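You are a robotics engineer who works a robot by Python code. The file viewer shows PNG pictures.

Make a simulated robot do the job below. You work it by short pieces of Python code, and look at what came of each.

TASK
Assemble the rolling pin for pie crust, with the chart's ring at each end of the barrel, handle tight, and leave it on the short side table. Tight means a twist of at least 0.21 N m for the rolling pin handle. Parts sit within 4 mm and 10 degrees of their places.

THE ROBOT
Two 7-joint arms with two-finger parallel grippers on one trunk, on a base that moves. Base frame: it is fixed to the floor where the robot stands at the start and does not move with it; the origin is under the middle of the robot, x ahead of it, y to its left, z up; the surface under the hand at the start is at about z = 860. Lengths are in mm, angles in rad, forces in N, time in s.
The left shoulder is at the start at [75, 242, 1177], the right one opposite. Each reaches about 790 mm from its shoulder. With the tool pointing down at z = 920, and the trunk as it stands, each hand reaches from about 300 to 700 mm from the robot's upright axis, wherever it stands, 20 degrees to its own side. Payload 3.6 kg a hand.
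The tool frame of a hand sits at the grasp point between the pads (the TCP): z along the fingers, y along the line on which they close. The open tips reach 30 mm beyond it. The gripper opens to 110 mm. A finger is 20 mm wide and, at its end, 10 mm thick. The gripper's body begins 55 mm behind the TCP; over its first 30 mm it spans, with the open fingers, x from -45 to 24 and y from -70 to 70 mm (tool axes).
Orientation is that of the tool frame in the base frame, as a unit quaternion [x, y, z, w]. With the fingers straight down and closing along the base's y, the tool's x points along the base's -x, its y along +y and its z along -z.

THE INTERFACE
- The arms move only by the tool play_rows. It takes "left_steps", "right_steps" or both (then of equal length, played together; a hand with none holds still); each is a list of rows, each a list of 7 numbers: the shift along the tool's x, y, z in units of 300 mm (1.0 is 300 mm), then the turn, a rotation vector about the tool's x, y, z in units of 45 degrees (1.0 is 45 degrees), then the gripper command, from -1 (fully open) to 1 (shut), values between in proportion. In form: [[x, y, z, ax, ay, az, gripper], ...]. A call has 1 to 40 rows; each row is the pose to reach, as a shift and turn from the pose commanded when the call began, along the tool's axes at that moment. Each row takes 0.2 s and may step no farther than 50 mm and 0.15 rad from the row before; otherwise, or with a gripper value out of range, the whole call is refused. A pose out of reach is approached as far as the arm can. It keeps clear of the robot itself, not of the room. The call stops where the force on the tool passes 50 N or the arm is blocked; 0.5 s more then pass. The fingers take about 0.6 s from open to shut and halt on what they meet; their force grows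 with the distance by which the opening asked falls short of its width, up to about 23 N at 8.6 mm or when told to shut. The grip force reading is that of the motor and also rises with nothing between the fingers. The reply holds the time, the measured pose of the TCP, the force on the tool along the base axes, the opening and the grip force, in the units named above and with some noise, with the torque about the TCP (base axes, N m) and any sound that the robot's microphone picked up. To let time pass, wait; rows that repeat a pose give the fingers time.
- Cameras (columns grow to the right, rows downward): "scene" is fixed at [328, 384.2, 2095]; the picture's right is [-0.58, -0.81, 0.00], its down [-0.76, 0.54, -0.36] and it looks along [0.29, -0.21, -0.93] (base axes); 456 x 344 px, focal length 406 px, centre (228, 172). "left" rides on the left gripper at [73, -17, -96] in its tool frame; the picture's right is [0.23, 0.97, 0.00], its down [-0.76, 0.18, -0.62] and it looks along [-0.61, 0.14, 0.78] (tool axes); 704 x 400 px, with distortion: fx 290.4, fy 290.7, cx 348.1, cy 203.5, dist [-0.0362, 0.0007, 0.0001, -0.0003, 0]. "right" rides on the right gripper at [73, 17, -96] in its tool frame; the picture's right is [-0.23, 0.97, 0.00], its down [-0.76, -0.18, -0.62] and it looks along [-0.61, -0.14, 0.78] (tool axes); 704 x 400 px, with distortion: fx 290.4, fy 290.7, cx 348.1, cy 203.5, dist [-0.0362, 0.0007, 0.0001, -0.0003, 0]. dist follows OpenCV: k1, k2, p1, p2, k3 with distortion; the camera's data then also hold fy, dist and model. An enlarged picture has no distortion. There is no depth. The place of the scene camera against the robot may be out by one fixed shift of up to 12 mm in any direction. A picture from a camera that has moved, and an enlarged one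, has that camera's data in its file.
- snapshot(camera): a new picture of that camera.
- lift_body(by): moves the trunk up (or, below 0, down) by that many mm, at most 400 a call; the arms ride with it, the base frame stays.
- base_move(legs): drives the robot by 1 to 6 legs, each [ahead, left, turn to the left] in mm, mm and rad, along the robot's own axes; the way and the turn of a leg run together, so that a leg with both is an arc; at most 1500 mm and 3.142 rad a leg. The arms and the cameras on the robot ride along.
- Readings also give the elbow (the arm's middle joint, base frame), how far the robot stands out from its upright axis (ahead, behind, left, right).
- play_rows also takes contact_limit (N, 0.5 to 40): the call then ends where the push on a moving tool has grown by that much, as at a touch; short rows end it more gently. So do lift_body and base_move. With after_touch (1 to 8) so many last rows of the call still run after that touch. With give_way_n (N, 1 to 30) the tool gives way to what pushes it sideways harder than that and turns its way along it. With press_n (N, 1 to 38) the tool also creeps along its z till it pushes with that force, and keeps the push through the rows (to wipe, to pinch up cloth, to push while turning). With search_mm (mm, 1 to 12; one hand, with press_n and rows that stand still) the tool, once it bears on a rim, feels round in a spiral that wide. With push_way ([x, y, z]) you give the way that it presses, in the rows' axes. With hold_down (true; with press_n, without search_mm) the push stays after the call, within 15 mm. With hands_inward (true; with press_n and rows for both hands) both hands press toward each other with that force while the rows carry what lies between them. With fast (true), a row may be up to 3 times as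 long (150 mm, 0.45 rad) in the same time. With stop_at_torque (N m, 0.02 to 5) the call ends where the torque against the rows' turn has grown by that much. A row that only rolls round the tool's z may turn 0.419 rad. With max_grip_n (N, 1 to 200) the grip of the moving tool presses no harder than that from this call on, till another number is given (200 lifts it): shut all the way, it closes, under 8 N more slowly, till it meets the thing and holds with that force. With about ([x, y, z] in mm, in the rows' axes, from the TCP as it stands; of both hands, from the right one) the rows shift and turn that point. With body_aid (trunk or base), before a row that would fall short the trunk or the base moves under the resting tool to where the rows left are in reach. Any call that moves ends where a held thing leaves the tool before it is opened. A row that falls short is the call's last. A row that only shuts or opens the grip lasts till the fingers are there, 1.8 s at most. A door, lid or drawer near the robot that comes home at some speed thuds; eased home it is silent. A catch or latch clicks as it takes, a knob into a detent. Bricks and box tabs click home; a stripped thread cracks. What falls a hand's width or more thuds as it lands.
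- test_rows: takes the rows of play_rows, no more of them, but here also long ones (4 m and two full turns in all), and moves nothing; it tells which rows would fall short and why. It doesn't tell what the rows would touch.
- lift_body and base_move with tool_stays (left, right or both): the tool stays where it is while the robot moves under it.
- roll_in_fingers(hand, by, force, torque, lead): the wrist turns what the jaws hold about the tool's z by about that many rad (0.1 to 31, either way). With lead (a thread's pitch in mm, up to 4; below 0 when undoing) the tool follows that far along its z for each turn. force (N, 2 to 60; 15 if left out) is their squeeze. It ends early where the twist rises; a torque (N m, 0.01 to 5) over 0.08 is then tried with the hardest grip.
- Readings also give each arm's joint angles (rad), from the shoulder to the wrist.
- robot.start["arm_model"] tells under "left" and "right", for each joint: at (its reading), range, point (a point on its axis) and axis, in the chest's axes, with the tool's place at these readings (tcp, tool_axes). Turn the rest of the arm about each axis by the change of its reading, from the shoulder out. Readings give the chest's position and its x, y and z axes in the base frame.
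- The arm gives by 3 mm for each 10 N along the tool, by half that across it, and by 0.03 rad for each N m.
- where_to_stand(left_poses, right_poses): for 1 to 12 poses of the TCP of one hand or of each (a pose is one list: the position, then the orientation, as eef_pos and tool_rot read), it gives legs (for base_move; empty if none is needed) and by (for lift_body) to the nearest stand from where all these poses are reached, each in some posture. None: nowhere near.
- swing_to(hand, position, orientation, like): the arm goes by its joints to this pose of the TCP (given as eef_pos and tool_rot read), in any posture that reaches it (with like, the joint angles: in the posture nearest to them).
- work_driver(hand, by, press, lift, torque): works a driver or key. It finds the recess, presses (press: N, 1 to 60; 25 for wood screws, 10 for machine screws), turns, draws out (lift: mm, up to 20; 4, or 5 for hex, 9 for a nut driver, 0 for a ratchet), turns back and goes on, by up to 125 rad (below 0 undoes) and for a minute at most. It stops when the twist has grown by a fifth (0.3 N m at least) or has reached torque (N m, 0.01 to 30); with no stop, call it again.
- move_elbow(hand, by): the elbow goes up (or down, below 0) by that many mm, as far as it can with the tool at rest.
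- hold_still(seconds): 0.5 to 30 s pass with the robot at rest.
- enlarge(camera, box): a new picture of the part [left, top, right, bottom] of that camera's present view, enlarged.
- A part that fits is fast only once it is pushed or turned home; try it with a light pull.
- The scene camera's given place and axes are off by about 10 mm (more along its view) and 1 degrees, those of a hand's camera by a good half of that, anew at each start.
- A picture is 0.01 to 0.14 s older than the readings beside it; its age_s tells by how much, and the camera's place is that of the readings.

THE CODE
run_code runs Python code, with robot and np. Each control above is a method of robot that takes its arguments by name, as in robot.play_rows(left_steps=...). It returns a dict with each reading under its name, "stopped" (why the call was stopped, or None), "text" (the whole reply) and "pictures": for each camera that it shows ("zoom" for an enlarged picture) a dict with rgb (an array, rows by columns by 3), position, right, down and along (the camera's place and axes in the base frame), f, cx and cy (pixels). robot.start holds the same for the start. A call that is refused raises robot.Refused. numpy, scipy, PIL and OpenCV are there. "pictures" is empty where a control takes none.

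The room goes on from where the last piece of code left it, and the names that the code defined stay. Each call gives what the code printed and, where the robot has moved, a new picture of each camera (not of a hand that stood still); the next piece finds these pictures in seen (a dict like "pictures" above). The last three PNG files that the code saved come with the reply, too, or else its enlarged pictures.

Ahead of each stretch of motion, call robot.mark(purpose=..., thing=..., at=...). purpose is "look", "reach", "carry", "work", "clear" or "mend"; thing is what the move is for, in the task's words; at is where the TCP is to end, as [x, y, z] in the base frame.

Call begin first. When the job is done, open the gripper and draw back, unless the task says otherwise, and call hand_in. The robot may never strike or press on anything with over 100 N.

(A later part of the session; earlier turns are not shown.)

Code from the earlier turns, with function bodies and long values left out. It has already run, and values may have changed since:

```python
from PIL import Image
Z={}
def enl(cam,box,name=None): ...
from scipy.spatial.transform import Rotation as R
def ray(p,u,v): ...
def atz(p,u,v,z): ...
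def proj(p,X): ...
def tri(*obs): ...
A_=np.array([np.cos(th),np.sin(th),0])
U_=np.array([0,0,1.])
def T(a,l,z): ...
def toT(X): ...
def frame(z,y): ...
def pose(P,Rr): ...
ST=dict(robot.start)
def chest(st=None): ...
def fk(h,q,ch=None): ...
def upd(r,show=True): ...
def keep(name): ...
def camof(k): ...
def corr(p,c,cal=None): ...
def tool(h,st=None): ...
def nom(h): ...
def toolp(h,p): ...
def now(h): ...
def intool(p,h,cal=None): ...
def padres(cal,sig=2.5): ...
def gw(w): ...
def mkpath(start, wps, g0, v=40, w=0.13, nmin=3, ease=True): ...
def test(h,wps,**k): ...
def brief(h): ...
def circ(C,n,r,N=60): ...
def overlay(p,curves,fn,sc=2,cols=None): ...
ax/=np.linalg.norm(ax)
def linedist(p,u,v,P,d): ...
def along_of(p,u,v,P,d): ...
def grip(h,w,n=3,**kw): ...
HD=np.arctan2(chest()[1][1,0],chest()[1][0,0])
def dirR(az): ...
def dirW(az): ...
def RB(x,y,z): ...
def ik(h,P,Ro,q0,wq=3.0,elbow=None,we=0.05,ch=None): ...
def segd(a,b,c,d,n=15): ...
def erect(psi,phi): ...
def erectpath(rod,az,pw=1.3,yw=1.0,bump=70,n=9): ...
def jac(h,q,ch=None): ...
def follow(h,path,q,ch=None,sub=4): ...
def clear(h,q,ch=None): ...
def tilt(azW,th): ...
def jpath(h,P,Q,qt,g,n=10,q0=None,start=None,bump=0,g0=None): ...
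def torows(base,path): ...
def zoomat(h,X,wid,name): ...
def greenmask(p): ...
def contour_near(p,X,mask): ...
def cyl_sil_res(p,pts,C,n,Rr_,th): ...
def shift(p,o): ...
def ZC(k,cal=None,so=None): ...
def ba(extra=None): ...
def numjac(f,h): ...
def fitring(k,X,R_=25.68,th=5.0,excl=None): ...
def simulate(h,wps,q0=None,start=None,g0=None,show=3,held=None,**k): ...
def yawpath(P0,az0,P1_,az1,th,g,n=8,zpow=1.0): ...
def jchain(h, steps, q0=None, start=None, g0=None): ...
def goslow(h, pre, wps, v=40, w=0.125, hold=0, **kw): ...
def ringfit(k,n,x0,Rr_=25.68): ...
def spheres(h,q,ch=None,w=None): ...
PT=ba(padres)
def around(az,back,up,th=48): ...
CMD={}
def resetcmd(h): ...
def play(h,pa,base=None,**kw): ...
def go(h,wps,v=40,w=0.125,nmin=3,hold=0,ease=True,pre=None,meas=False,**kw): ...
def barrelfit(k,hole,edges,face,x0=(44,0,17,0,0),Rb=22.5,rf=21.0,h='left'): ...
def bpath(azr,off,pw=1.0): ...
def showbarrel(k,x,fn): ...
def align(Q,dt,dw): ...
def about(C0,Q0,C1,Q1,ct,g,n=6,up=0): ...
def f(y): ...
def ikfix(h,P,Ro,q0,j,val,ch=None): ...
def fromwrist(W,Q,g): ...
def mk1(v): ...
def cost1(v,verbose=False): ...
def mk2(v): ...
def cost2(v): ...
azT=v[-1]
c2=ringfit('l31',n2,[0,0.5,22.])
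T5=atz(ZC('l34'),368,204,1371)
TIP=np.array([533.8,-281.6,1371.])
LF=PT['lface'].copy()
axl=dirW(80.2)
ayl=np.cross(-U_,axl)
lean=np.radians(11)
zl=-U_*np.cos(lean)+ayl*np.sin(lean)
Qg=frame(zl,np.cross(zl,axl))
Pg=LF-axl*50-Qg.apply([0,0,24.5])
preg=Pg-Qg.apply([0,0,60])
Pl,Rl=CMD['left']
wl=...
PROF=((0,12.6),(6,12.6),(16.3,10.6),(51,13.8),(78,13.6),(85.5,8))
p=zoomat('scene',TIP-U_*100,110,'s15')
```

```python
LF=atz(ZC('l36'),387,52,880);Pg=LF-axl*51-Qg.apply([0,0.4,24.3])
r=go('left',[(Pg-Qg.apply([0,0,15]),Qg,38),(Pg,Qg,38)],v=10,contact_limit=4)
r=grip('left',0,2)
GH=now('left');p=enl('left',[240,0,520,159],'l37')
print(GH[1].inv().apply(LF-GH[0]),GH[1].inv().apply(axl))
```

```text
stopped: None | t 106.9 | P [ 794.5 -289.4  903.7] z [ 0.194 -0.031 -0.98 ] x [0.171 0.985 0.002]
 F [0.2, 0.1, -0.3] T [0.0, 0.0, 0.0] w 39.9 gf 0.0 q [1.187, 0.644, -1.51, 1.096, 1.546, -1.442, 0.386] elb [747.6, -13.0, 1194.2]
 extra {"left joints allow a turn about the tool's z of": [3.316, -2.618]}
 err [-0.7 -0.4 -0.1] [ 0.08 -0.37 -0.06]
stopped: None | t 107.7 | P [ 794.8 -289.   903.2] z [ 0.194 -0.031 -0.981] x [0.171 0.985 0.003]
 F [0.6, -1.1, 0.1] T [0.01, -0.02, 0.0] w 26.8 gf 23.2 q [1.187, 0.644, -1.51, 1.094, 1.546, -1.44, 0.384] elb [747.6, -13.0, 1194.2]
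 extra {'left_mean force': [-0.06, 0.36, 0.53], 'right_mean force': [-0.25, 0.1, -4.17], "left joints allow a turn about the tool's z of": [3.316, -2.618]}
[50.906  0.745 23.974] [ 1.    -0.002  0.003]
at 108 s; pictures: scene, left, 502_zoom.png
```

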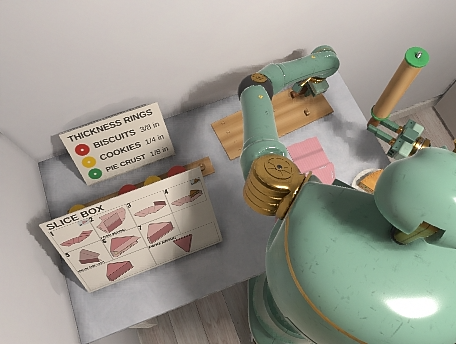

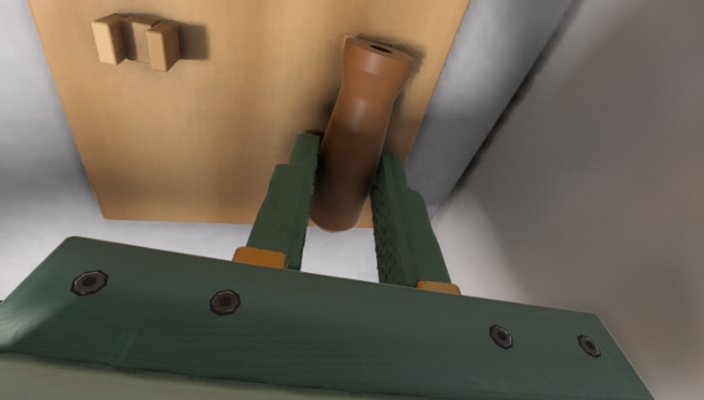

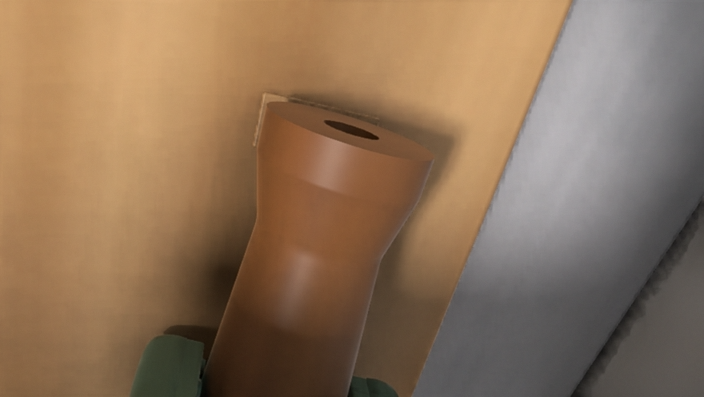

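```python
hh=np.array([50.9,0.5,24.0]);dh=np.array([1.,0,0])
Pl,Rl=CMD['left']
def hpose(azr,C,phi=90,ct=None):
    Q=erect(azr,phi);return C-Q.apply(hh if ct is None else ct),Q
for az0,seed in((-35,[1.3,0.85,-0.7,2.4,1.1,-1.3,1.3]),(-35,[1.7,1.05,-1.2,2.4,0.9,-1.0,1.5])):
    PA,Qa=hpose(az0,TIP+U_*28+dirR(az0+70)*60);PB,_=hpose(az0,TIP+U_*8)
    wl=jchain('left',[('l',Pl-Rl.apply([0,0,45]),Rl,0),('j',PA,Qa,0,seed,30),('l',PB+U_*16+(PA-PB)*[0.3,0.3,0],Qa,0),('l',PB,Qa,0)])
    pa,qs=simulate('left',wl,show=3,v=36,held=[hh]);test('left',wl)
    sw=[(*hpose(a,TIP-U_*4),0) for a in np.linspace(az0,-95,9)]
    pa2,qs2=simulate('left',sw,q0=qs[-1],start=(PB,Qa),show=3)
    rg=[(*hpose(-95,TIP+U_*47,ph,[0,0,24]),36) for ph in np.linspace(90,0,10)[1:]]
    pa3,qs3=simulate('left',rg,q0=qs2[-1],start=sw[-1][:2],show=3)
```

```text
2 [ 825. -104.  973.] [ 1.28  0.73 -1.48  1.32  1.61 -1.54  0.53] e 0.0 card 151 chart 280 wall 38 538 rod 143 arm 137 [827. -55. 945.]
5 [ 801. -159. 1057.] [ 1.36  0.76 -1.39  1.49  1.58 -1.45  0.63] e 0.0 card 159 chart 288 wall 62 538 rod 121 arm 118 [ 802. -119. 1018.]
8 [ 775. -193. 1152.] [ 1.43  0.8  -1.3   1.64  1.53 -1.37  0.73] e 0.0 card 164 chart 295 wall 87 538 rod 99 arm 154 [ 776. -165. 1104.]
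11 [ 745. -206. 1251.] [ 1.49  0.85 -1.19  1.8   1.45 -1.26  0.83] e 0.0 card 167 chart 298 wall 112 538 rod 69 arm 211 [ 746. -193. 1197.]
14 [ 707. -195. 1347.] [ 1.52  0.9  -1.06  1.98  1.34 -1.14  0.95] e 0.0 card 167 chart 296 wall 109 538 rod 33 arm 252 [ 708. -198. 1291.]
17 [ 660. -155. 1431.] [ 1.52  0.98 -0.92  2.18  1.19 -1.02  1.08] e 0.0 card 162 chart 288 wall 108 538 rod 60 arm 294 [ 661. -174. 1378.]
20 [ 589. -122. 1436.] [ 1.52  0.95 -0.88  2.43  1.06 -1.18  1.38] e 0.0 card 164 chart 290 wall 108 538 rod 55 arm 289 [ 591. -146. 1385.]
21 [ 585. -120. 1430.] [ 1.5   0.95 -0.88  2.45  1.03 -1.2   1.4 ] e 0.0 card 162 chart 288 wall 108 538 rod 50 arm 283 [ 586. -144. 1379.]
20 rows: every row is in reach
2 [ 590. -120. 1418.] [ 1.43  1.07 -0.89  2.37  1.15 -0.74  1.01] e 0.0 card 147 chart 265 wall 109 511 rod 39 arm 277
5 [ 598. -123. 1418.] [ 1.38  1.07 -0.87  2.11  2.22 -0.57 -0.17] e 0.0 card 142 chart 258 wall 110 511 rod 39 arm 279
8 [ 605. -129. 1418.] [ 1.28  0.86 -0.71  1.79  2.77 -1.1  -0.48] e 0.0 card 147 chart 267 wall 114 538 rod 39 arm 282
10 [ 606. -131. 1418.] [ 1.27  0.78 -0.67  1.7   2.85 -1.27 -0.46] e 0.0 card 153 chart 278 wall 113 538 rod 39 arm 283
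2 [ 606. -132. 1424.] [ 1.5   0.78 -0.81  1.62  2.82 -1.48 -0.27] e 0.0 card 176 chart 315 wall 114 538 rod 39 arm 318
5 [ 602. -134. 1432.] [ 1.78  0.7  -1.    1.49  2.84 -1.81 -0.04] e 0.0 card 202 chart 379 wall 124 538 rod 40 arm 319
8 [ 597. -137. 1438.] [ 1.87  0.52 -0.95  1.39  2.86 -2.28  0.34] e 3.0 card 215 chart 433 wall 149 538 rod 37 arm 316
11 [ 591. -141. 1441.] [ 2.16  0.51 -1.37  1.26  2.86 -2.27  0.19] e 45.0 card 219 chart 468 wall 172 538 rod 47 arm 328
14 [ 586. -144. 1442.] [ 2.45  0.44 -1.82  1.2   2.86 -2.09 -0.06] e 74.0 card 219 chart 490 wall 200 538 rod 74 arm 348
2 [ 832. -102.  976.] [ 1.28  0.74 -1.49  1.32  1.59 -1.54  0.54] e 0.0 card 151 chart 279 wall 32 538 rod 147 arm 143 [834. -53. 948.]
5 [ 830. -150. 1069.] [ 1.38  0.79 -1.4   1.48  1.52 -1.46  0.66] e 0.0 card 158 chart 286 wall 40 538 rod 135 arm 144 [ 831. -110. 1030.]
8 [ 815. -181. 1169.] [ 1.46  0.84 -1.3   1.63  1.44 -1.37  0.78] e 0.0 card 163 chart 291 wall 58 538 rod 123 arm 183 [ 817. -154. 1120.]
11 [ 784. -194. 1269.] [ 1.52  0.89 -1.19  1.79  1.36 -1.27  0.88] e 0.0 card 166 chart 295 wall 88 538 rod 99 arm 232 [ 787. -182. 1214.]
14 [ 734. -186. 1361.] [ 1.55  0.94 -1.07  1.97  1.26 -1.14  0.99] e 0.0 card 166 chart 294 wall 108 538 rod 55 arm 265 [ 738. -191. 1305.]
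17 [ 667. -153. 1435.] [ 1.55  0.99 -0.94  2.18  1.16 -1.01  1.1 ] e 0.0 card 162 chart 289 wall 108 538 rod 64 arm 297 [ 669. -173. 1382.]
20 [ 589. -122. 1436.] [ 1.54  0.96 -0.91  2.43  1.05 -1.16  1.39] e 0.0 card 165 chart 292 wall 108 538 rod 55 arm 289 [ 591. -146. 1385.]
21 [ 585. -120. 1430.] [ 1.53  0.96 -0.91  2.45  1.03 -1.18  1.41] e 0.0 card 164 chart 290 wall 108 538 rod 50 arm 283 [ 586. -144. 1379.]
20 rows: every row is in reach
2 [ 590. -120. 1418.] [ 1.46  1.08 -0.92  2.37  1.14 -0.72  1.02] e 0.0 card 148 chart 268 wall 109 509 rod 39 arm 277
5 [ 598. -123. 1418.] [ 1.4   1.08 -0.91  2.11  2.24 -0.55 -0.19] e 0.0 card 144 chart 261 wall 109 508 rod 39 arm 279
8 [ 605. -129. 1418.] [ 1.3   0.87 -0.74  1.79  2.79 -1.09 -0.49] e 0.0 card 148 chart 267 wall 113 538 rod 39 arm 282
10 [ 606. -131. 1418.] [ 1.28  0.78 -0.67  1.7   2.85 -1.27 -0.46] e 0.0 card 153 chart 278 wall 113 538 rod 39 arm 283
2 [ 606. -132. 1424.] [ 1.5   0.78 -0.81  1.62  2.83 -1.48 -0.27] e 0.0 card 176 chart 315 wall 114 538 rod 39 arm 318
5 [ 602. -134. 1432.] [ 1.78  0.7  -1.    1.49  2.85 -1.81 -0.04] e 0.0 card 202 chart 379 wall 124 538 rod 40 arm 319
8 [ 597. -137. 1438.] [ 2.11  0.69 -1.42  1.36  2.86 -1.84 -0.11] e 44.0 card 215 chart 431 wall 142 538 rod 43 arm 324
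11 [ 591. -141. 1441.] [ 1.96  0.45 -1.03  1.31  2.86 -2.58  0.52] e 36.0 card 219 chart 458 wall 167 538 rod 35 arm 317
14 [ 586. -144. 1442.] [ 2.67  0.45 -2.16  1.23  2.86 -1.8  -0.36] e 113.0 card 219 chart 494 wall 175 538 rod 116 arm 373
at 108 s; pictures: scene
```

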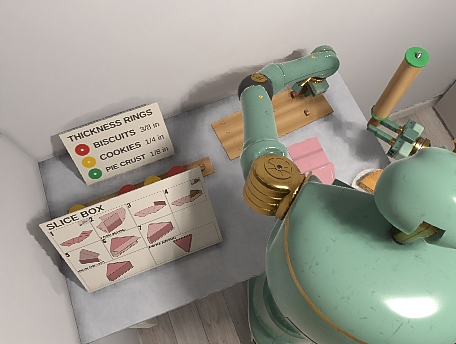

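```python
az0=-35;PB,Qa=hpose(az0,TIP+U_*9)
wl=[(Pl-Rl.apply([0,0,45]),Rl,0),(T(785,-92,1140),erect(az0,35),0),(T(715,-100,1350),erect(az0,72),0),(T(640,-112,1452),Qa,0),(PB+U_*18+A_*15,Qa,0),(PB,Qa,0)]
pa,qs=simulate('left',wl,show=2,v=34,held=[hh]);test('left',wl)
qs=np.array(qs)
if qs[:,3].max()<2.49 and min(clear('left',q)['card'][0] for q in qs)>60:
    robot.mark(purpose='carry',thing='loose rolling pin handle',at=[float(u) for u in PB-U_*13])
    r=go('left',wl,v=34,hold=1)
    p=enl('left',[240,0,520,159],'l38')
    p=enl('left',[322,5,440,72],'l39');p=ZC('l39');Pl,Rl=now('left');hw=Pl+Rl.apply(hh);dw=Rl.apply(dh);print(hw-TIP,dw)
    overlay(p,[circ(hw,dw,4.5),circ(hw,dw,12.9),circ(TIP,U_,3),[hw,hw+dw*20]],'o.png',cols=[(0,255,255),(0,255,255),(255,0,0),(0,255,255)])
    p=enl('left',[150,10,570,249],'l40')
    overlay(intool(p,'left'),[circ(hh-dh*s_,dh,r_*1.02) for s_,r_ in PROF],'o2.png')
```

```text
1 [834. -89. 942.] [ 1.24  0.7  -1.51  1.22  1.6  -1.54  0.47] e 0.0 card 150 chart 281 wall 29 538 rod 151 arm 154 [835. -38. 918.]
3 [ 820.  -90. 1006.] [ 1.29  0.87 -1.43  1.5   1.65 -1.49  0.5 ] e 0.0 card 140 chart 258 wall 39 538 rod 157 arm 144 [821. -44. 974.]
5 [ 804.  -91. 1071.] [ 1.31  1.01 -1.34  1.7   1.7  -1.38  0.48] e 0.0 card 134 chart 246 wall 51 530 rod 151 arm 158 [ 805.  -52. 1029.]
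7 [ 787.  -92. 1134.] [ 1.33  1.13 -1.24  1.84  1.76 -1.25  0.43] e 0.0 card 131 chart 243 wall 64 496 rod 145 arm 171 [ 786.  -63. 1086.]
9 [ 769.  -94. 1198.] [ 1.36  1.21 -1.16  1.97  1.74 -1.13  0.46] e 0.0 card 132 chart 247 wall 82 472 rod 135 arm 188 [ 768.  -75. 1145.]
11 [ 750.  -96. 1262.] [ 1.39  1.26 -1.09  2.07  1.7  -1.02  0.51] e 0.0 card 134 chart 253 wall 101 457 rod 124 arm 223 [ 750.  -87. 1206.]
13 [ 727.  -98. 1324.] [ 1.43  1.28 -1.02  2.15  1.6  -0.91  0.61] e 0.0 card 137 chart 258 wall 120 451 rod 111 arm 269 [ 728. -101. 1267.]
15 [ 699. -102. 1384.] [ 1.48  1.25 -0.95  2.22  1.47 -0.87  0.78] e 0.0 card 142 chart 265 wall 117 460 rod 85 arm 298 [ 700. -114. 1329.]
17 [ 665. -108. 1440.] [ 1.55  1.16 -0.9   2.26  1.33 -0.92  1.  ] e 0.0 card 152 chart 276 wall 112 486 rod 79 arm 318 [ 666. -127. 1387.]
19 [ 603. -120. 1450.] [ 1.57  1.   -0.9   2.38  1.11 -1.11  1.32] e 0.0 card 165 chart 293 wall 108 536 rod 67 arm 303 [ 605. -143. 1399.]
21 [ 585. -120. 1431.] [ 1.54  0.96 -0.92  2.45  1.03 -1.18  1.42] e 0.0 card 164 chart 292 wall 108 538 rod 51 arm 284 [ 586. -144. 1380.]
19 rows: every row is in reach
stopped: None | t 112.5 | P [ 539.1 -258.7 1429.4] z [-0.203 -0.979 -0.002] x [-0.003  0.002 -1.   ]
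 F [-0.3, 0.3, -0.1] T [-0.03, 0.04, 0.02] w 26.8 gf 22.9 q [1.559, 0.974, -0.939, 2.449, 1.026, -1.157, 1.419] elb [804.4, 62.6, 1312.5]
 extra {"left joints allow a turn about the tool's z of": [5.411, -1.92]}
 err [ 0.9 -0.8 -1.5] [ 0.13  0.18 -0.12]
[ 0.726 -0.627  7.452] [-0.003  0.002 -1.   ]
at 112 s; pictures: scene, left, o.png, o2.png
```

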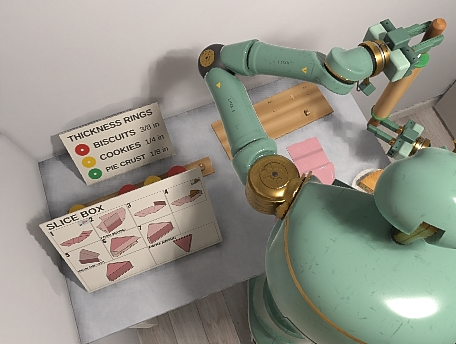

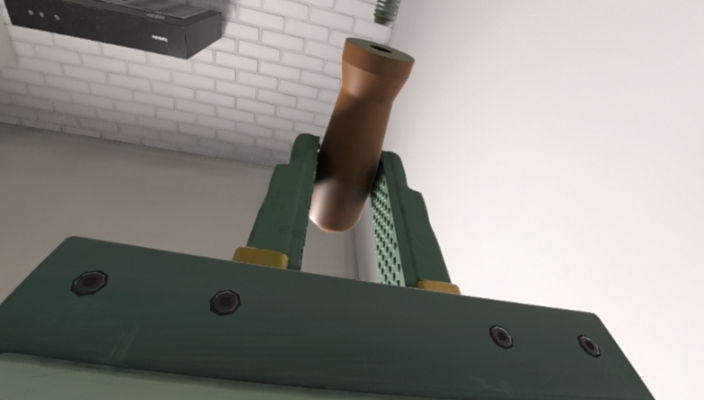

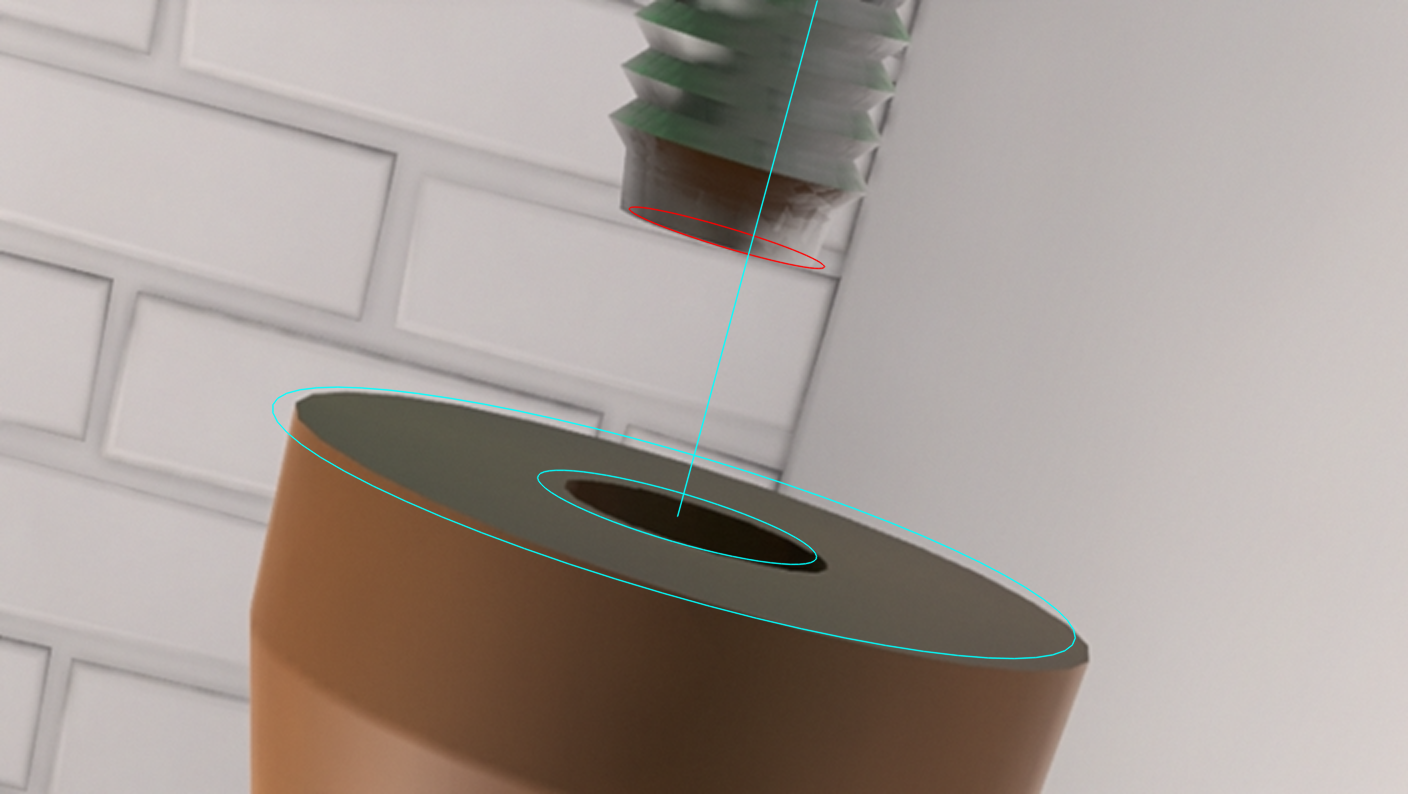

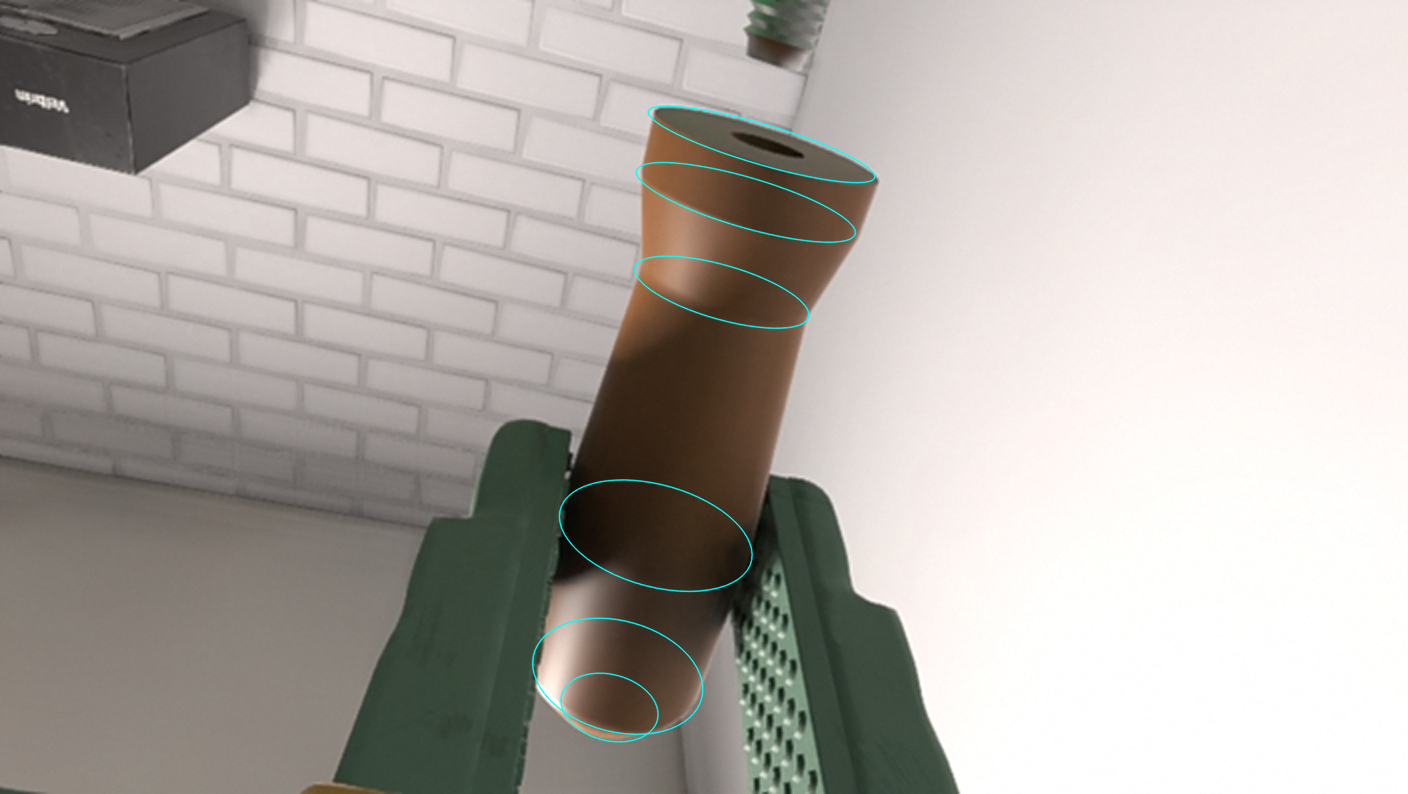

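```python
def onray(p,u,v,X): o,d=ray(p,u,v);return o+d*((X-o)@d)
hh=onray(intool(Z['l39'],'left'),348,263,hh+[0,0,0.2]);print(hh)
Tt=onray(ZC('l39'),360,118,TIP);hw=Pl+Rl.apply(hh);print(Tt,Tt-hw)
off=(Tt-hw)*[1,1,0]
r=go('left',[(Pl+off-U_*3.5,Rl,0),(Pl+off-U_*22,Rl,0)],v=2,meas=True,contact_limit=3)
Pl,Rl=now('left');hw=Pl+Rl.apply(hh);dw=Rl.apply(dh);print(hw-Tt,ST['right_force'],ST['right_wrist_torque'],now('right')[0])
p=enl('left',[322,5,440,72],'l41');p=ZC('l41')
overlay(p,[circ(hw,dw,4.25),circ(hw,dw,12.85),circ(Tt,U_,3),[hw,hw+dw*20]],'o.png',cols=[(0,255,255),(0,255,255),(255,0,0),(0,255,255)])
```

```text
[50.767  1.17  24.086]
[ 533.615 -281.585 1371.001] [-1.551  0.862 -7.581]
stopped: stopped in row 14 (left hand): the force on the tool changed by as much as was asked; the commanded pose now lies on the row's line, as far along as the tool got | t 115.7 | P [ 536.2 -257.5 1411.8] z [-0.203 -0.979 -0.001] x [-0.003  0.001 -1.   ]
 F [-0.2, -0.2, -2.3] T [-0.04, 0.08, 0.0] w 26.7 gf 23.1 q [1.499, 0.981, -0.944, 2.485, 0.953, -1.155, 1.443] elb [805.0, 63.7, 1298.2]
 extra {"left joints allow a turn about the tool's z of": [5.585, -1.92], 'stopped in row 14 (left hand)': "the force on the tool changed by as much as was asked; the commanded pose now lies on the row's line, as far along as the tool got"}
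 err [-1.4  0.4  4.4] [-0.05  0.02 -0.01]
[ -1.372   0.358 -10.011] [0.0, -0.5, -3.8] [0.03, 0.0, -0.02] [ 509.859 -291.354 1049.455]
at 116 s; pictures: scene, right, left, o.png
```

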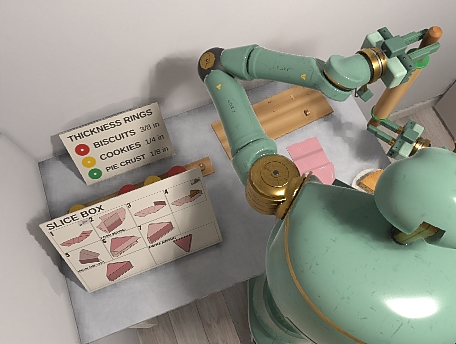

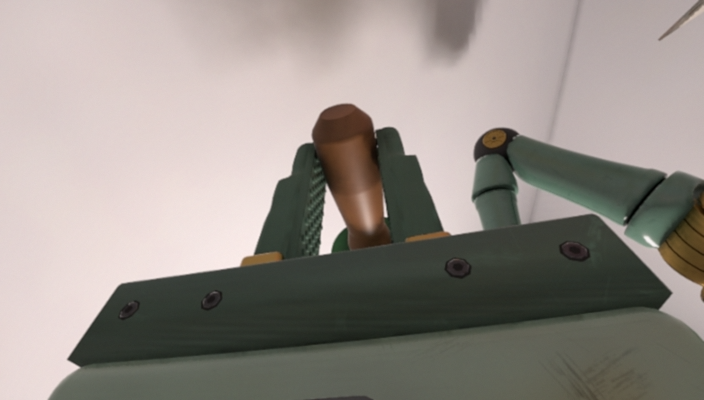

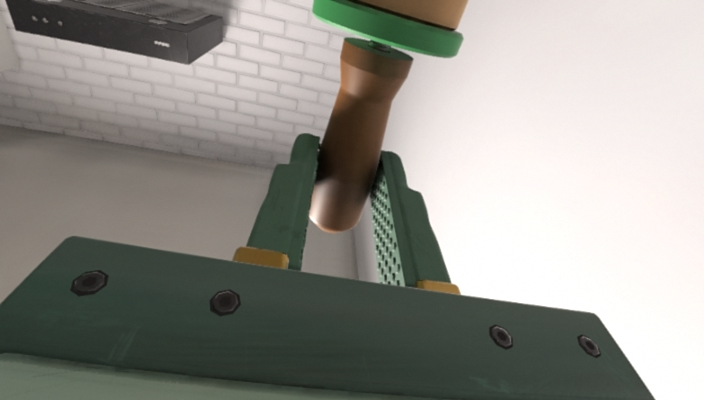

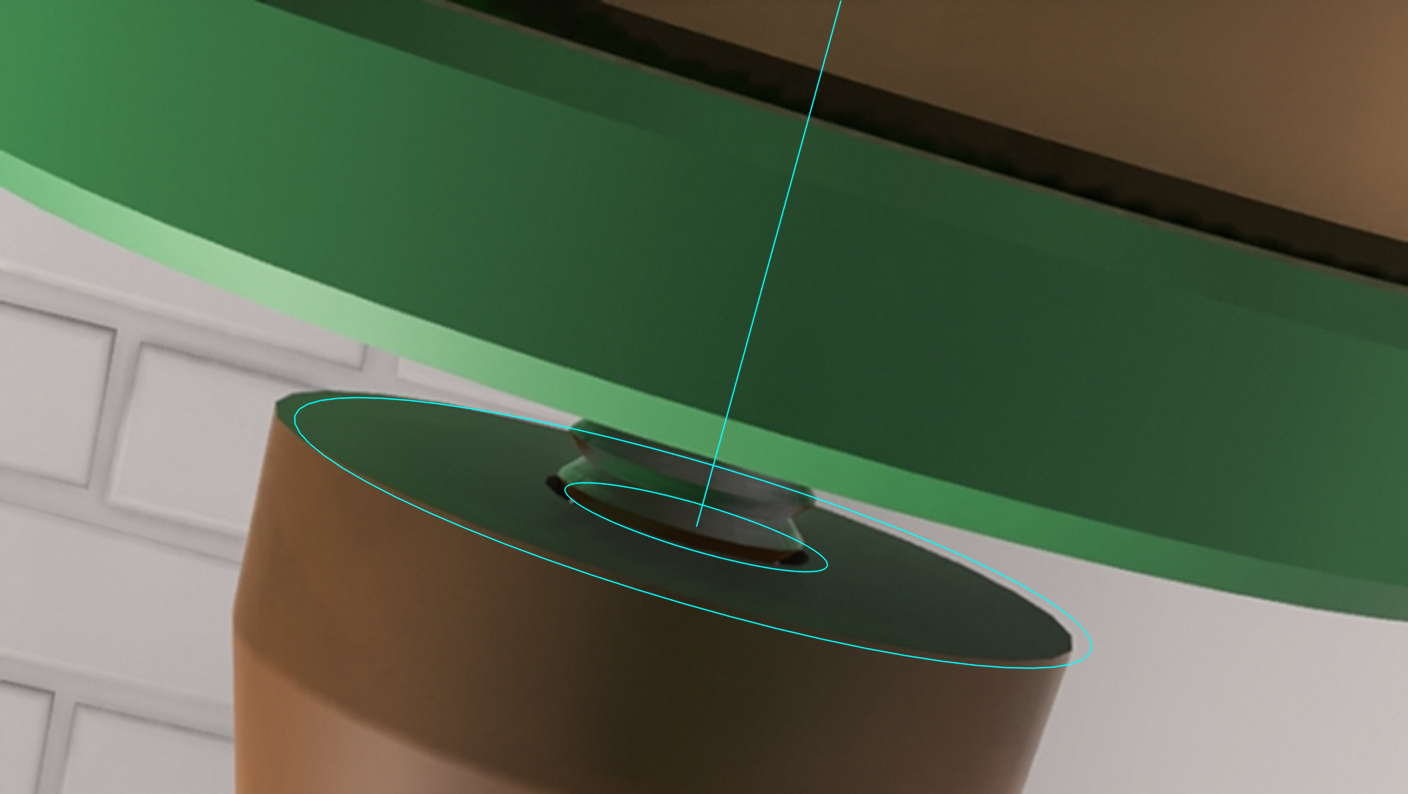

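```python
HZ=hw.copy()
robot.mark(purpose='reach',thing='loose rolling pin handle',at=[float(u) for u in HZ+U_*72])
r=grip('left',52,1);resetcmd('left')
Pl,Rl=now('left')
p=enl('left',[150,0,570,239],'l42')
overlay(intool(p,'left'),[circ(hh-dh*s_,dh,r_*1.02) for s_,r_ in PROF],'o2.png')
q0=np.array(ST['left_joint angles'])
def regrip(az_end,ph0=90):
    w=[]
    for t in np.linspace(0,1,10)[1:]:
        w.append((*hpose(-35+(az_end+35)*t,HZ+U_*(51+10*t),ph0*(1-t),[0,0.5,24-13*t]),52))
    return w
for v3 in(q0[2],-1.3,-1.7):
    q,e=ikfix('left',Pl,Rl,q0,2,v3);print('start',q.round(2),fk('left',q)[2][3].round())
    for aze in(-35,-10):
        pa,qs=simulate('left',regrip(aze),q0=q,show=5)
test('left',regrip(-35));test('left',regrip(-10))
```

```text
stopped: None | t 116.4 | P [ 535.2 -256.3 1411.7] z [-0.204 -0.979  0.004] x [ 0.003 -0.005 -1.   ]
 F [-0.6, -0.4, -0.3] T [0.0, -0.03, 0.03] w 51.2 gf 0.0 q [1.496, 0.983, -0.944, 2.487, 0.946, -1.154, 1.438] elb [805.0, 63.7, 1298.2]
 extra {'left_mean force': [0.39, 0.03, -0.56], 'right_mean force': [0.1, 0.36, -3.95], "left joints allow a turn about the tool's z of": [5.585, -1.92]}
start [ 1.49  0.98 -0.94  2.49  0.94 -1.16  1.44] [ 804.   64. 1298.]
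4 [ 583. -127. 1425.] [ 1.91  0.85 -1.08  2.19  1.8  -1.51  1.29] e 0.0 card 199 chart 368 wall 119 537 rod 41 arm 307
9 [ 584. -137. 1432.] [ 2.2   0.58 -1.35  1.66  2.53 -2.    1.26] e 0.0 card 220 chart 462 wall 165 537 rod 39 arm 305
14 [ 584. -144. 1433.] [ 2.3   0.4  -1.58  1.41  2.83 -2.22  1.25] e 16.0 card 220 chart 488 wall 203 537 rod 29 arm 288
4 [ 581. -127. 1425.] [ 1.95  0.8  -1.12  2.22  1.77 -1.66  1.53] e 0.0 card 204 chart 387 wall 124 537 rod 41 arm 307
9 [ 582. -138. 1432.] [ 2.26  0.53 -1.41  1.68  2.51 -2.07  1.62] e 0.0 card 220 chart 474 wall 178 537 rod 39 arm 305
14 [ 584. -144. 1433.] [ 2.29  0.4  -1.56  1.4   2.82 -2.24  1.69] e 17.0 card 220 chart 487 wall 202 537 rod 27 arm 289
start [ 1.81  1.06 -1.3   2.49  0.82 -1.02  1.61] [ 808.   88. 1348.]
4 [ 583. -127. 1425.] [ 2.18  0.91 -1.4   2.19  1.78 -1.27  1.24] e 0.0 card 205 chart 395 wall 130 537 rod 41 arm 307
9 [ 584. -137. 1432.] [ 2.37  0.59 -1.58  1.66  2.56 -1.81  1.11] e 0.0 card 220 chart 473 wall 178 537 rod 39 arm 305
14 [ 584. -144. 1433.] [ 2.15  0.43 -1.29  1.22  2.85 -2.58  1.46] e 66.0 card 220 chart 477 wall 185 537 rod 52 arm 331
4 [ 581. -127. 1425.] [ 2.21  0.85 -1.41  2.22  1.74 -1.42  1.49] e 0.0 card 211 chart 412 wall 135 537 rod 41 arm 307
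9 [ 582. -138. 1432.] [ 2.42  0.54 -1.62  1.68  2.53 -1.87  1.47] e 0.0 card 220 chart 482 wall 191 537 rod 39 arm 305
14 [ 584. -144. 1433.] [ 2.27  0.4  -1.5   1.4   2.84 -2.3   1.77] e 7.0 card 220 chart 487 wall 201 537 rod 31 arm 297
start [ 2.18  1.07 -1.7   2.49  0.68 -0.92  1.8 ] [ 801.  109. 1396.]
4 [ 583. -127. 1425.] [ 2.56  0.9  -1.85  2.19  1.78 -0.97  1.17] e 0.0 card 215 chart 438 wall 158 507 rod 41 arm 307
9 [ 584. -137. 1432.] [ 2.6   0.56 -1.9   1.66  2.65 -1.56  0.89] e 0.0 card 220 chart 488 wall 207 537 rod 39 arm 305
14 [ 584. -144. 1433.] [ 2.26  0.43 -1.51  1.31  2.83 -2.33  1.29] e 37.0 card 220 chart 484 wall 194 537 rod 29 arm 309
4 [ 581. -127. 1425.] [ 2.56  0.84 -1.82  2.22  1.72 -1.12  1.44] e 0.0 card 217 chart 449 wall 165 520 rod 41 arm 307
9 [ 582. -138. 1432.] [ 2.64  0.5  -1.92  1.68  2.6  -1.62  1.27] e 0.0 card 220 chart 492 wall 223 537 rod 39 arm 305
14 [ 584. -144. 1433.] [ 2.3   0.4  -1.53  1.4   2.85 -2.29  1.75] e 5.0 card 220 chart 488 wall 204 537 rod 33 arm 300
15 rows: left hand would fall short: row 13, 14, 15 (row 13: joint 5 at its end (1 is at the shoulder); short by 1.0 mm and 0.105 rad; another posture of the arm reaches the last pose; with body_aid the robot looks for a place from which the rows are in reach)
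15 rows: left hand would fall short: row 13, 14, 15 (row 13: joint 5 at its end (1 is at the shoulder); short by 1.0 mm and 0.105 rad; another posture of the arm reaches the last pose; with body_aid the robot looks for a place from which the rows are in reach)
at 116 s; pictures: scene, right, left, o2.png
```

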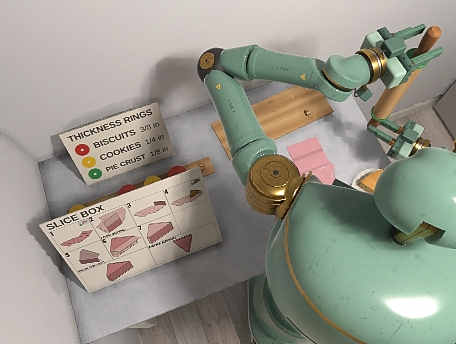

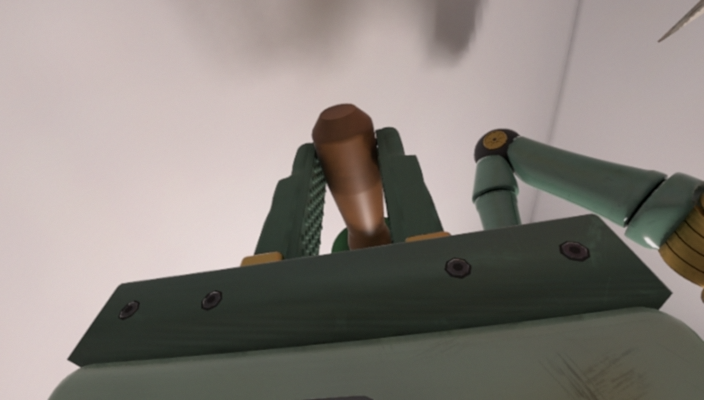

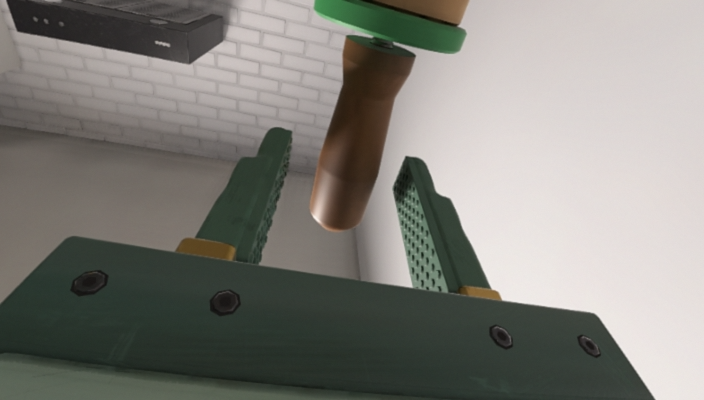

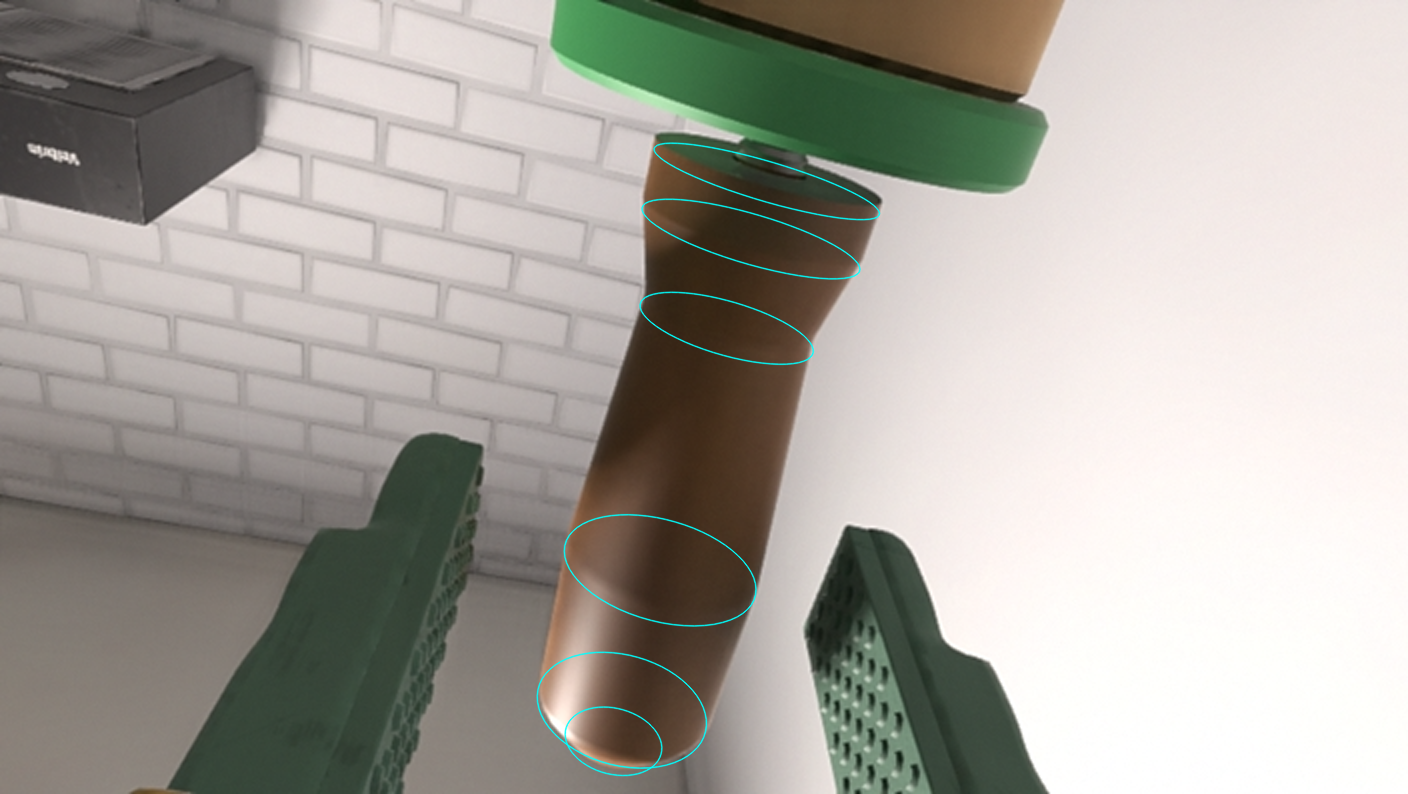

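```python
c_,C_=chest()
def chlift(by):
    bow=max(0,0.0606-by*0.000728);Rz=R.from_euler('z',HD).as_matrix()
    return c_+U_*by+dirR(0)*(bow-0.0606)*355,Rz@R.from_euler('y',bow).as_matrix()
Pv,Qv=hpose(-35,HZ+U_*61,0,[0,0.5,11])
Pr,Rr=now('right')
for by,dz,dx in((0,0,0),(70,0,0),(110,0,0),(110,-20,0),(140,0,0),(100,0,-50)):
    ch=chlift(by);q=np.array([2.3,0.3,-1.8,1.3,2.9,-2.3,1.3]);out=[]
    for v3 in(-1.8,-2.1,-1.6,-1.45,-1.3):
        q,e=ikfix('left',Pv+U_*dz+dirR(0)*dx,Qv,q,2,v3,ch);print(by,dz,dx,q.round(2),round(e,1))
    qr,e=ik('right',Pr+U_*dz+dirR(0)*dx,Rr,np.array(ST['right_joint angles']),0.3,ch=ch);print('   right',qr.round(2),round(e,1))
```

```text
0 0 0 [ 2.42  0.29 -1.8   1.2   3.16 -2.37  1.2 ] 0.0
0 0 0 [ 2.58  0.23 -2.1   1.2   3.25 -2.16  0.93] 0.0
0 0 0 [ 2.31  0.3  -1.6   1.2   3.16 -2.55  1.41] 0.0
0 0 0 [ 2.23  0.3  -1.45  1.2   3.23 -2.75  1.62] 0.0
0 0 0 [ 2.15  0.29 -1.31  1.2   3.52 -3.14  2.04] 1.9
   right [ 1.2   0.41 -1.81  1.46 -2.46 -0.6  -2.41] 0.0
70 0 0 [ 2.25  0.35 -1.8   1.35  2.92 -2.14  1.11] 0.0
70 0 0 [ 2.43  0.28 -2.1   1.35  3.02 -1.92  0.86] 0.0
70 0 0 [ 2.12  0.36 -1.6   1.35  2.9  -2.32  1.29] 0.0
70 0 0 [ 2.03  0.36 -1.45  1.35  2.91 -2.48  1.44] 0.0
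70 0 0 [ 1.94  0.34 -1.3   1.35  2.99 -2.7   1.65] 0.0
   right [ 1.04  0.27 -1.84  1.11 -2.45 -0.84 -2.32] 0.0
110 0 0 [ 2.17  0.38 -1.8   1.44  2.8  -2.03  1.09] 0.0
110 0 0 [ 2.36  0.31 -2.1   1.44  2.9  -1.8   0.84] 0.0
110 0 0 [ 2.04  0.39 -1.6   1.44  2.77 -2.22  1.26] 0.0
110 0 0 [ 1.94  0.39 -1.45  1.44  2.78 -2.37  1.4 ] 0.0
110 0 0 [ 1.84  0.37 -1.3   1.44  2.83 -2.57  1.57] 0.0
   right [ 0.95  0.17 -1.85  0.87 -2.45 -1.   -2.26] 0.0
110 -20 0 [ 2.13  0.39 -1.8   1.48  2.74 -1.98  1.08] 0.0
110 -20 0 [ 2.33  0.32 -2.1   1.48  2.84 -1.74  0.84] 0.0
110 -20 0 [ 2.    0.41 -1.6   1.48  2.71 -2.17  1.25] 0.0
110 -20 0 [ 1.9   0.41 -1.45  1.48  2.72 -2.33  1.38] 0.0
110 -20 0 [ 1.8   0.39 -1.3   1.48  2.76 -2.52  1.55] 0.0
   right [ 0.9   0.11 -1.85  0.73 -2.44 -1.09 -2.21] 0.0
140 0 0 [ 2.12  0.4  -1.8   1.5   2.71 -1.96  1.08] 0.0
140 0 0 [ 2.31  0.33 -2.1   1.5   2.81 -1.72  0.85] 0.0
140 0 0 [ 1.98  0.42 -1.6   1.5   2.68 -2.15  1.24] 0.0
140 0 0 [ 1.88  0.41 -1.45  1.5   2.69 -2.31  1.38] 0.0
140 0 0 [ 1.77  0.39 -1.3   1.5   2.73 -2.5   1.54] 0.0
   right [ 0.88  0.07 -1.84  0.63 -2.44 -1.15 -2.18] 0.0
100 0 -50 [ 2.26  0.45 -1.8   1.64  2.84 -1.98  1.18] 0.0
100 0 -50 [ 2.47  0.37 -2.1   1.64  2.93 -1.74  0.91] 0.0
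100 0 -50 [ 2.11  0.46 -1.6   1.64  2.83 -2.17  1.36] 0.0
100 0 -50 [ 2.    0.46 -1.45  1.64  2.85 -2.33  1.51] 0.0
100 0 -50 [ 1.89  0.44 -1.3   1.64  2.91 -2.53  1.7 ] 0.0
   right [ 0.93  0.31 -1.83  1.21 -2.45 -0.78 -2.47] 0.0
at 116 s; pictures: none, as the robot has not moved
```

```python
r=upd(robot.lift_body(by=130,tool_stays='both'),False);resetcmd('left');resetcmd('right')
brief('left');brief('right');print(ST['chest position'],ST['chest axes'],now('left')[0]-Pl,now('right')[0]-Pr,np.degrees((now('right')[1]*Rr.inv()).as_rotvec()))
p=enl('left',[150,0,570,239],'l43')
overlay(intool(p,'left'),[circ(hh-dh*s_,dh,r_*1.02) for s_,r_ in PROF],'o2.png')
for aze in(-35,-10):
    pa,qs=simulate('left',regrip(aze),show=3);test('left',regrip(aze))
```

```text
stopped: None | t 117.6 | P [ 535.1 -256.3 1411.2] z [-0.204 -0.979  0.004] x [ 0.003 -0.004 -1.   ]
 F [-0.8, -0.1, -0.1] T [0.0, -0.02, -0.03] w 51.2 gf 0.2 q [1.361, 1.002, -0.977, 2.512, 0.78, -1.096, 1.449] elb [799.1, 77.3, 1313.7]
 extra {'left hand out of reach, approached as far as the arm can': 'row 1'}
stopped: None | t 117.6 | P [ 509.9 -291.6 1046.2] z [ 0.947  0.321 -0.005] x [-0.003 -0.009 -1.   ]
 F [-0.1, 0.6, -4.0] T [-0.02, 0.13, -0.02] w 26.6 gf 23.0 q [1.122, 0.361, -1.824, 1.332, -2.454, -0.693, -2.395] elb [81.0, -316.8, 1194.4]
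 extra {'left hand out of reach, approached as far as the arm can': 'row 1'}
[269.6, 70.2, 1345.0] [[0.398, -0.9163, -0.0438], [0.9172, 0.3984, -0.0002], [0.0177, -0.0401, 0.999]] [-0.024 -0.048 -0.465] [-1.493  1.101 -0.91 ] [0.008 0.007 0.007]
2 [ 583. -123. 1419.] [ 1.62  0.96 -1.04  2.41  1.29 -1.27  1.35] e 0.0 card 202 chart 334 wall 112 533 rod 40 arm 307
5 [ 583. -129. 1427.] [ 1.88  0.84 -1.15  2.16  1.86 -1.54  1.27] e 0.0 card 228 chart 398 wall 123 533 rod 41 arm 307
8 [ 584. -135. 1431.] [ 2.06  0.67 -1.29  1.86  2.3  -1.84  1.25] e 0.0 card 243 chart 459 wall 147 533 rod 40 arm 306
11 [ 584. -141. 1433.] [ 2.2   0.48 -1.49  1.52  2.72 -2.14  1.26] e 0.0 card 246 chart 500 wall 185 533 rod 39 arm 305
14 [ 584. -144. 1433.] [ 2.23  0.41 -1.59  1.45  2.8  -2.2   1.25] e 12.0 card 246 chart 507 wall 199 533 rod 31 arm 292
15 rows: left hand would fall short: row 14, 15 (row 14: joint 5 at its end (1 is at the shoulder); short by 1.0 mm and 0.105 rad; another posture of the arm reaches the last pose; with body_aid the robot looks for a place from which the rows are in reach)
2 [ 582. -123. 1419.] [ 1.63  0.92 -1.05  2.43  1.28 -1.4   1.48] e 0.0 card 205 chart 342 wall 113 533 rod 40 arm 305
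5 [ 581. -129. 1427.] [ 1.92  0.77 -1.17  2.19  1.82 -1.72  1.57] e 0.0 card 234 chart 418 wall 129 533 rod 41 arm 307
8 [ 581. -136. 1431.] [ 2.11  0.61 -1.33  1.88  2.27 -1.95  1.62] e 0.0 card 246 chart 475 wall 157 533 rod 40 arm 305
11 [ 583. -142. 1433.] [ 2.23  0.45 -1.53  1.53  2.71 -2.17  1.66] e 0.0 card 246 chart 505 wall 193 533 rod 39 arm 304
14 [ 584. -144. 1433.] [ 2.22  0.39 -1.58  1.4   2.86 -2.27  1.72] e 8.0 card 246 chart 509 wall 202 533 rod 31 arm 296
15 rows: left hand would fall short: row 14, 15 (row 14: joint 5 at its end (1 is at the shoulder); short by 2.0 mm and 0.105 rad; the last pose is in reach with the trunk moved by -50.0 mm; with body_aid the robot looks for a place from which the rows are in reach)
at 118 s; pictures: scene, left, o2.png
```

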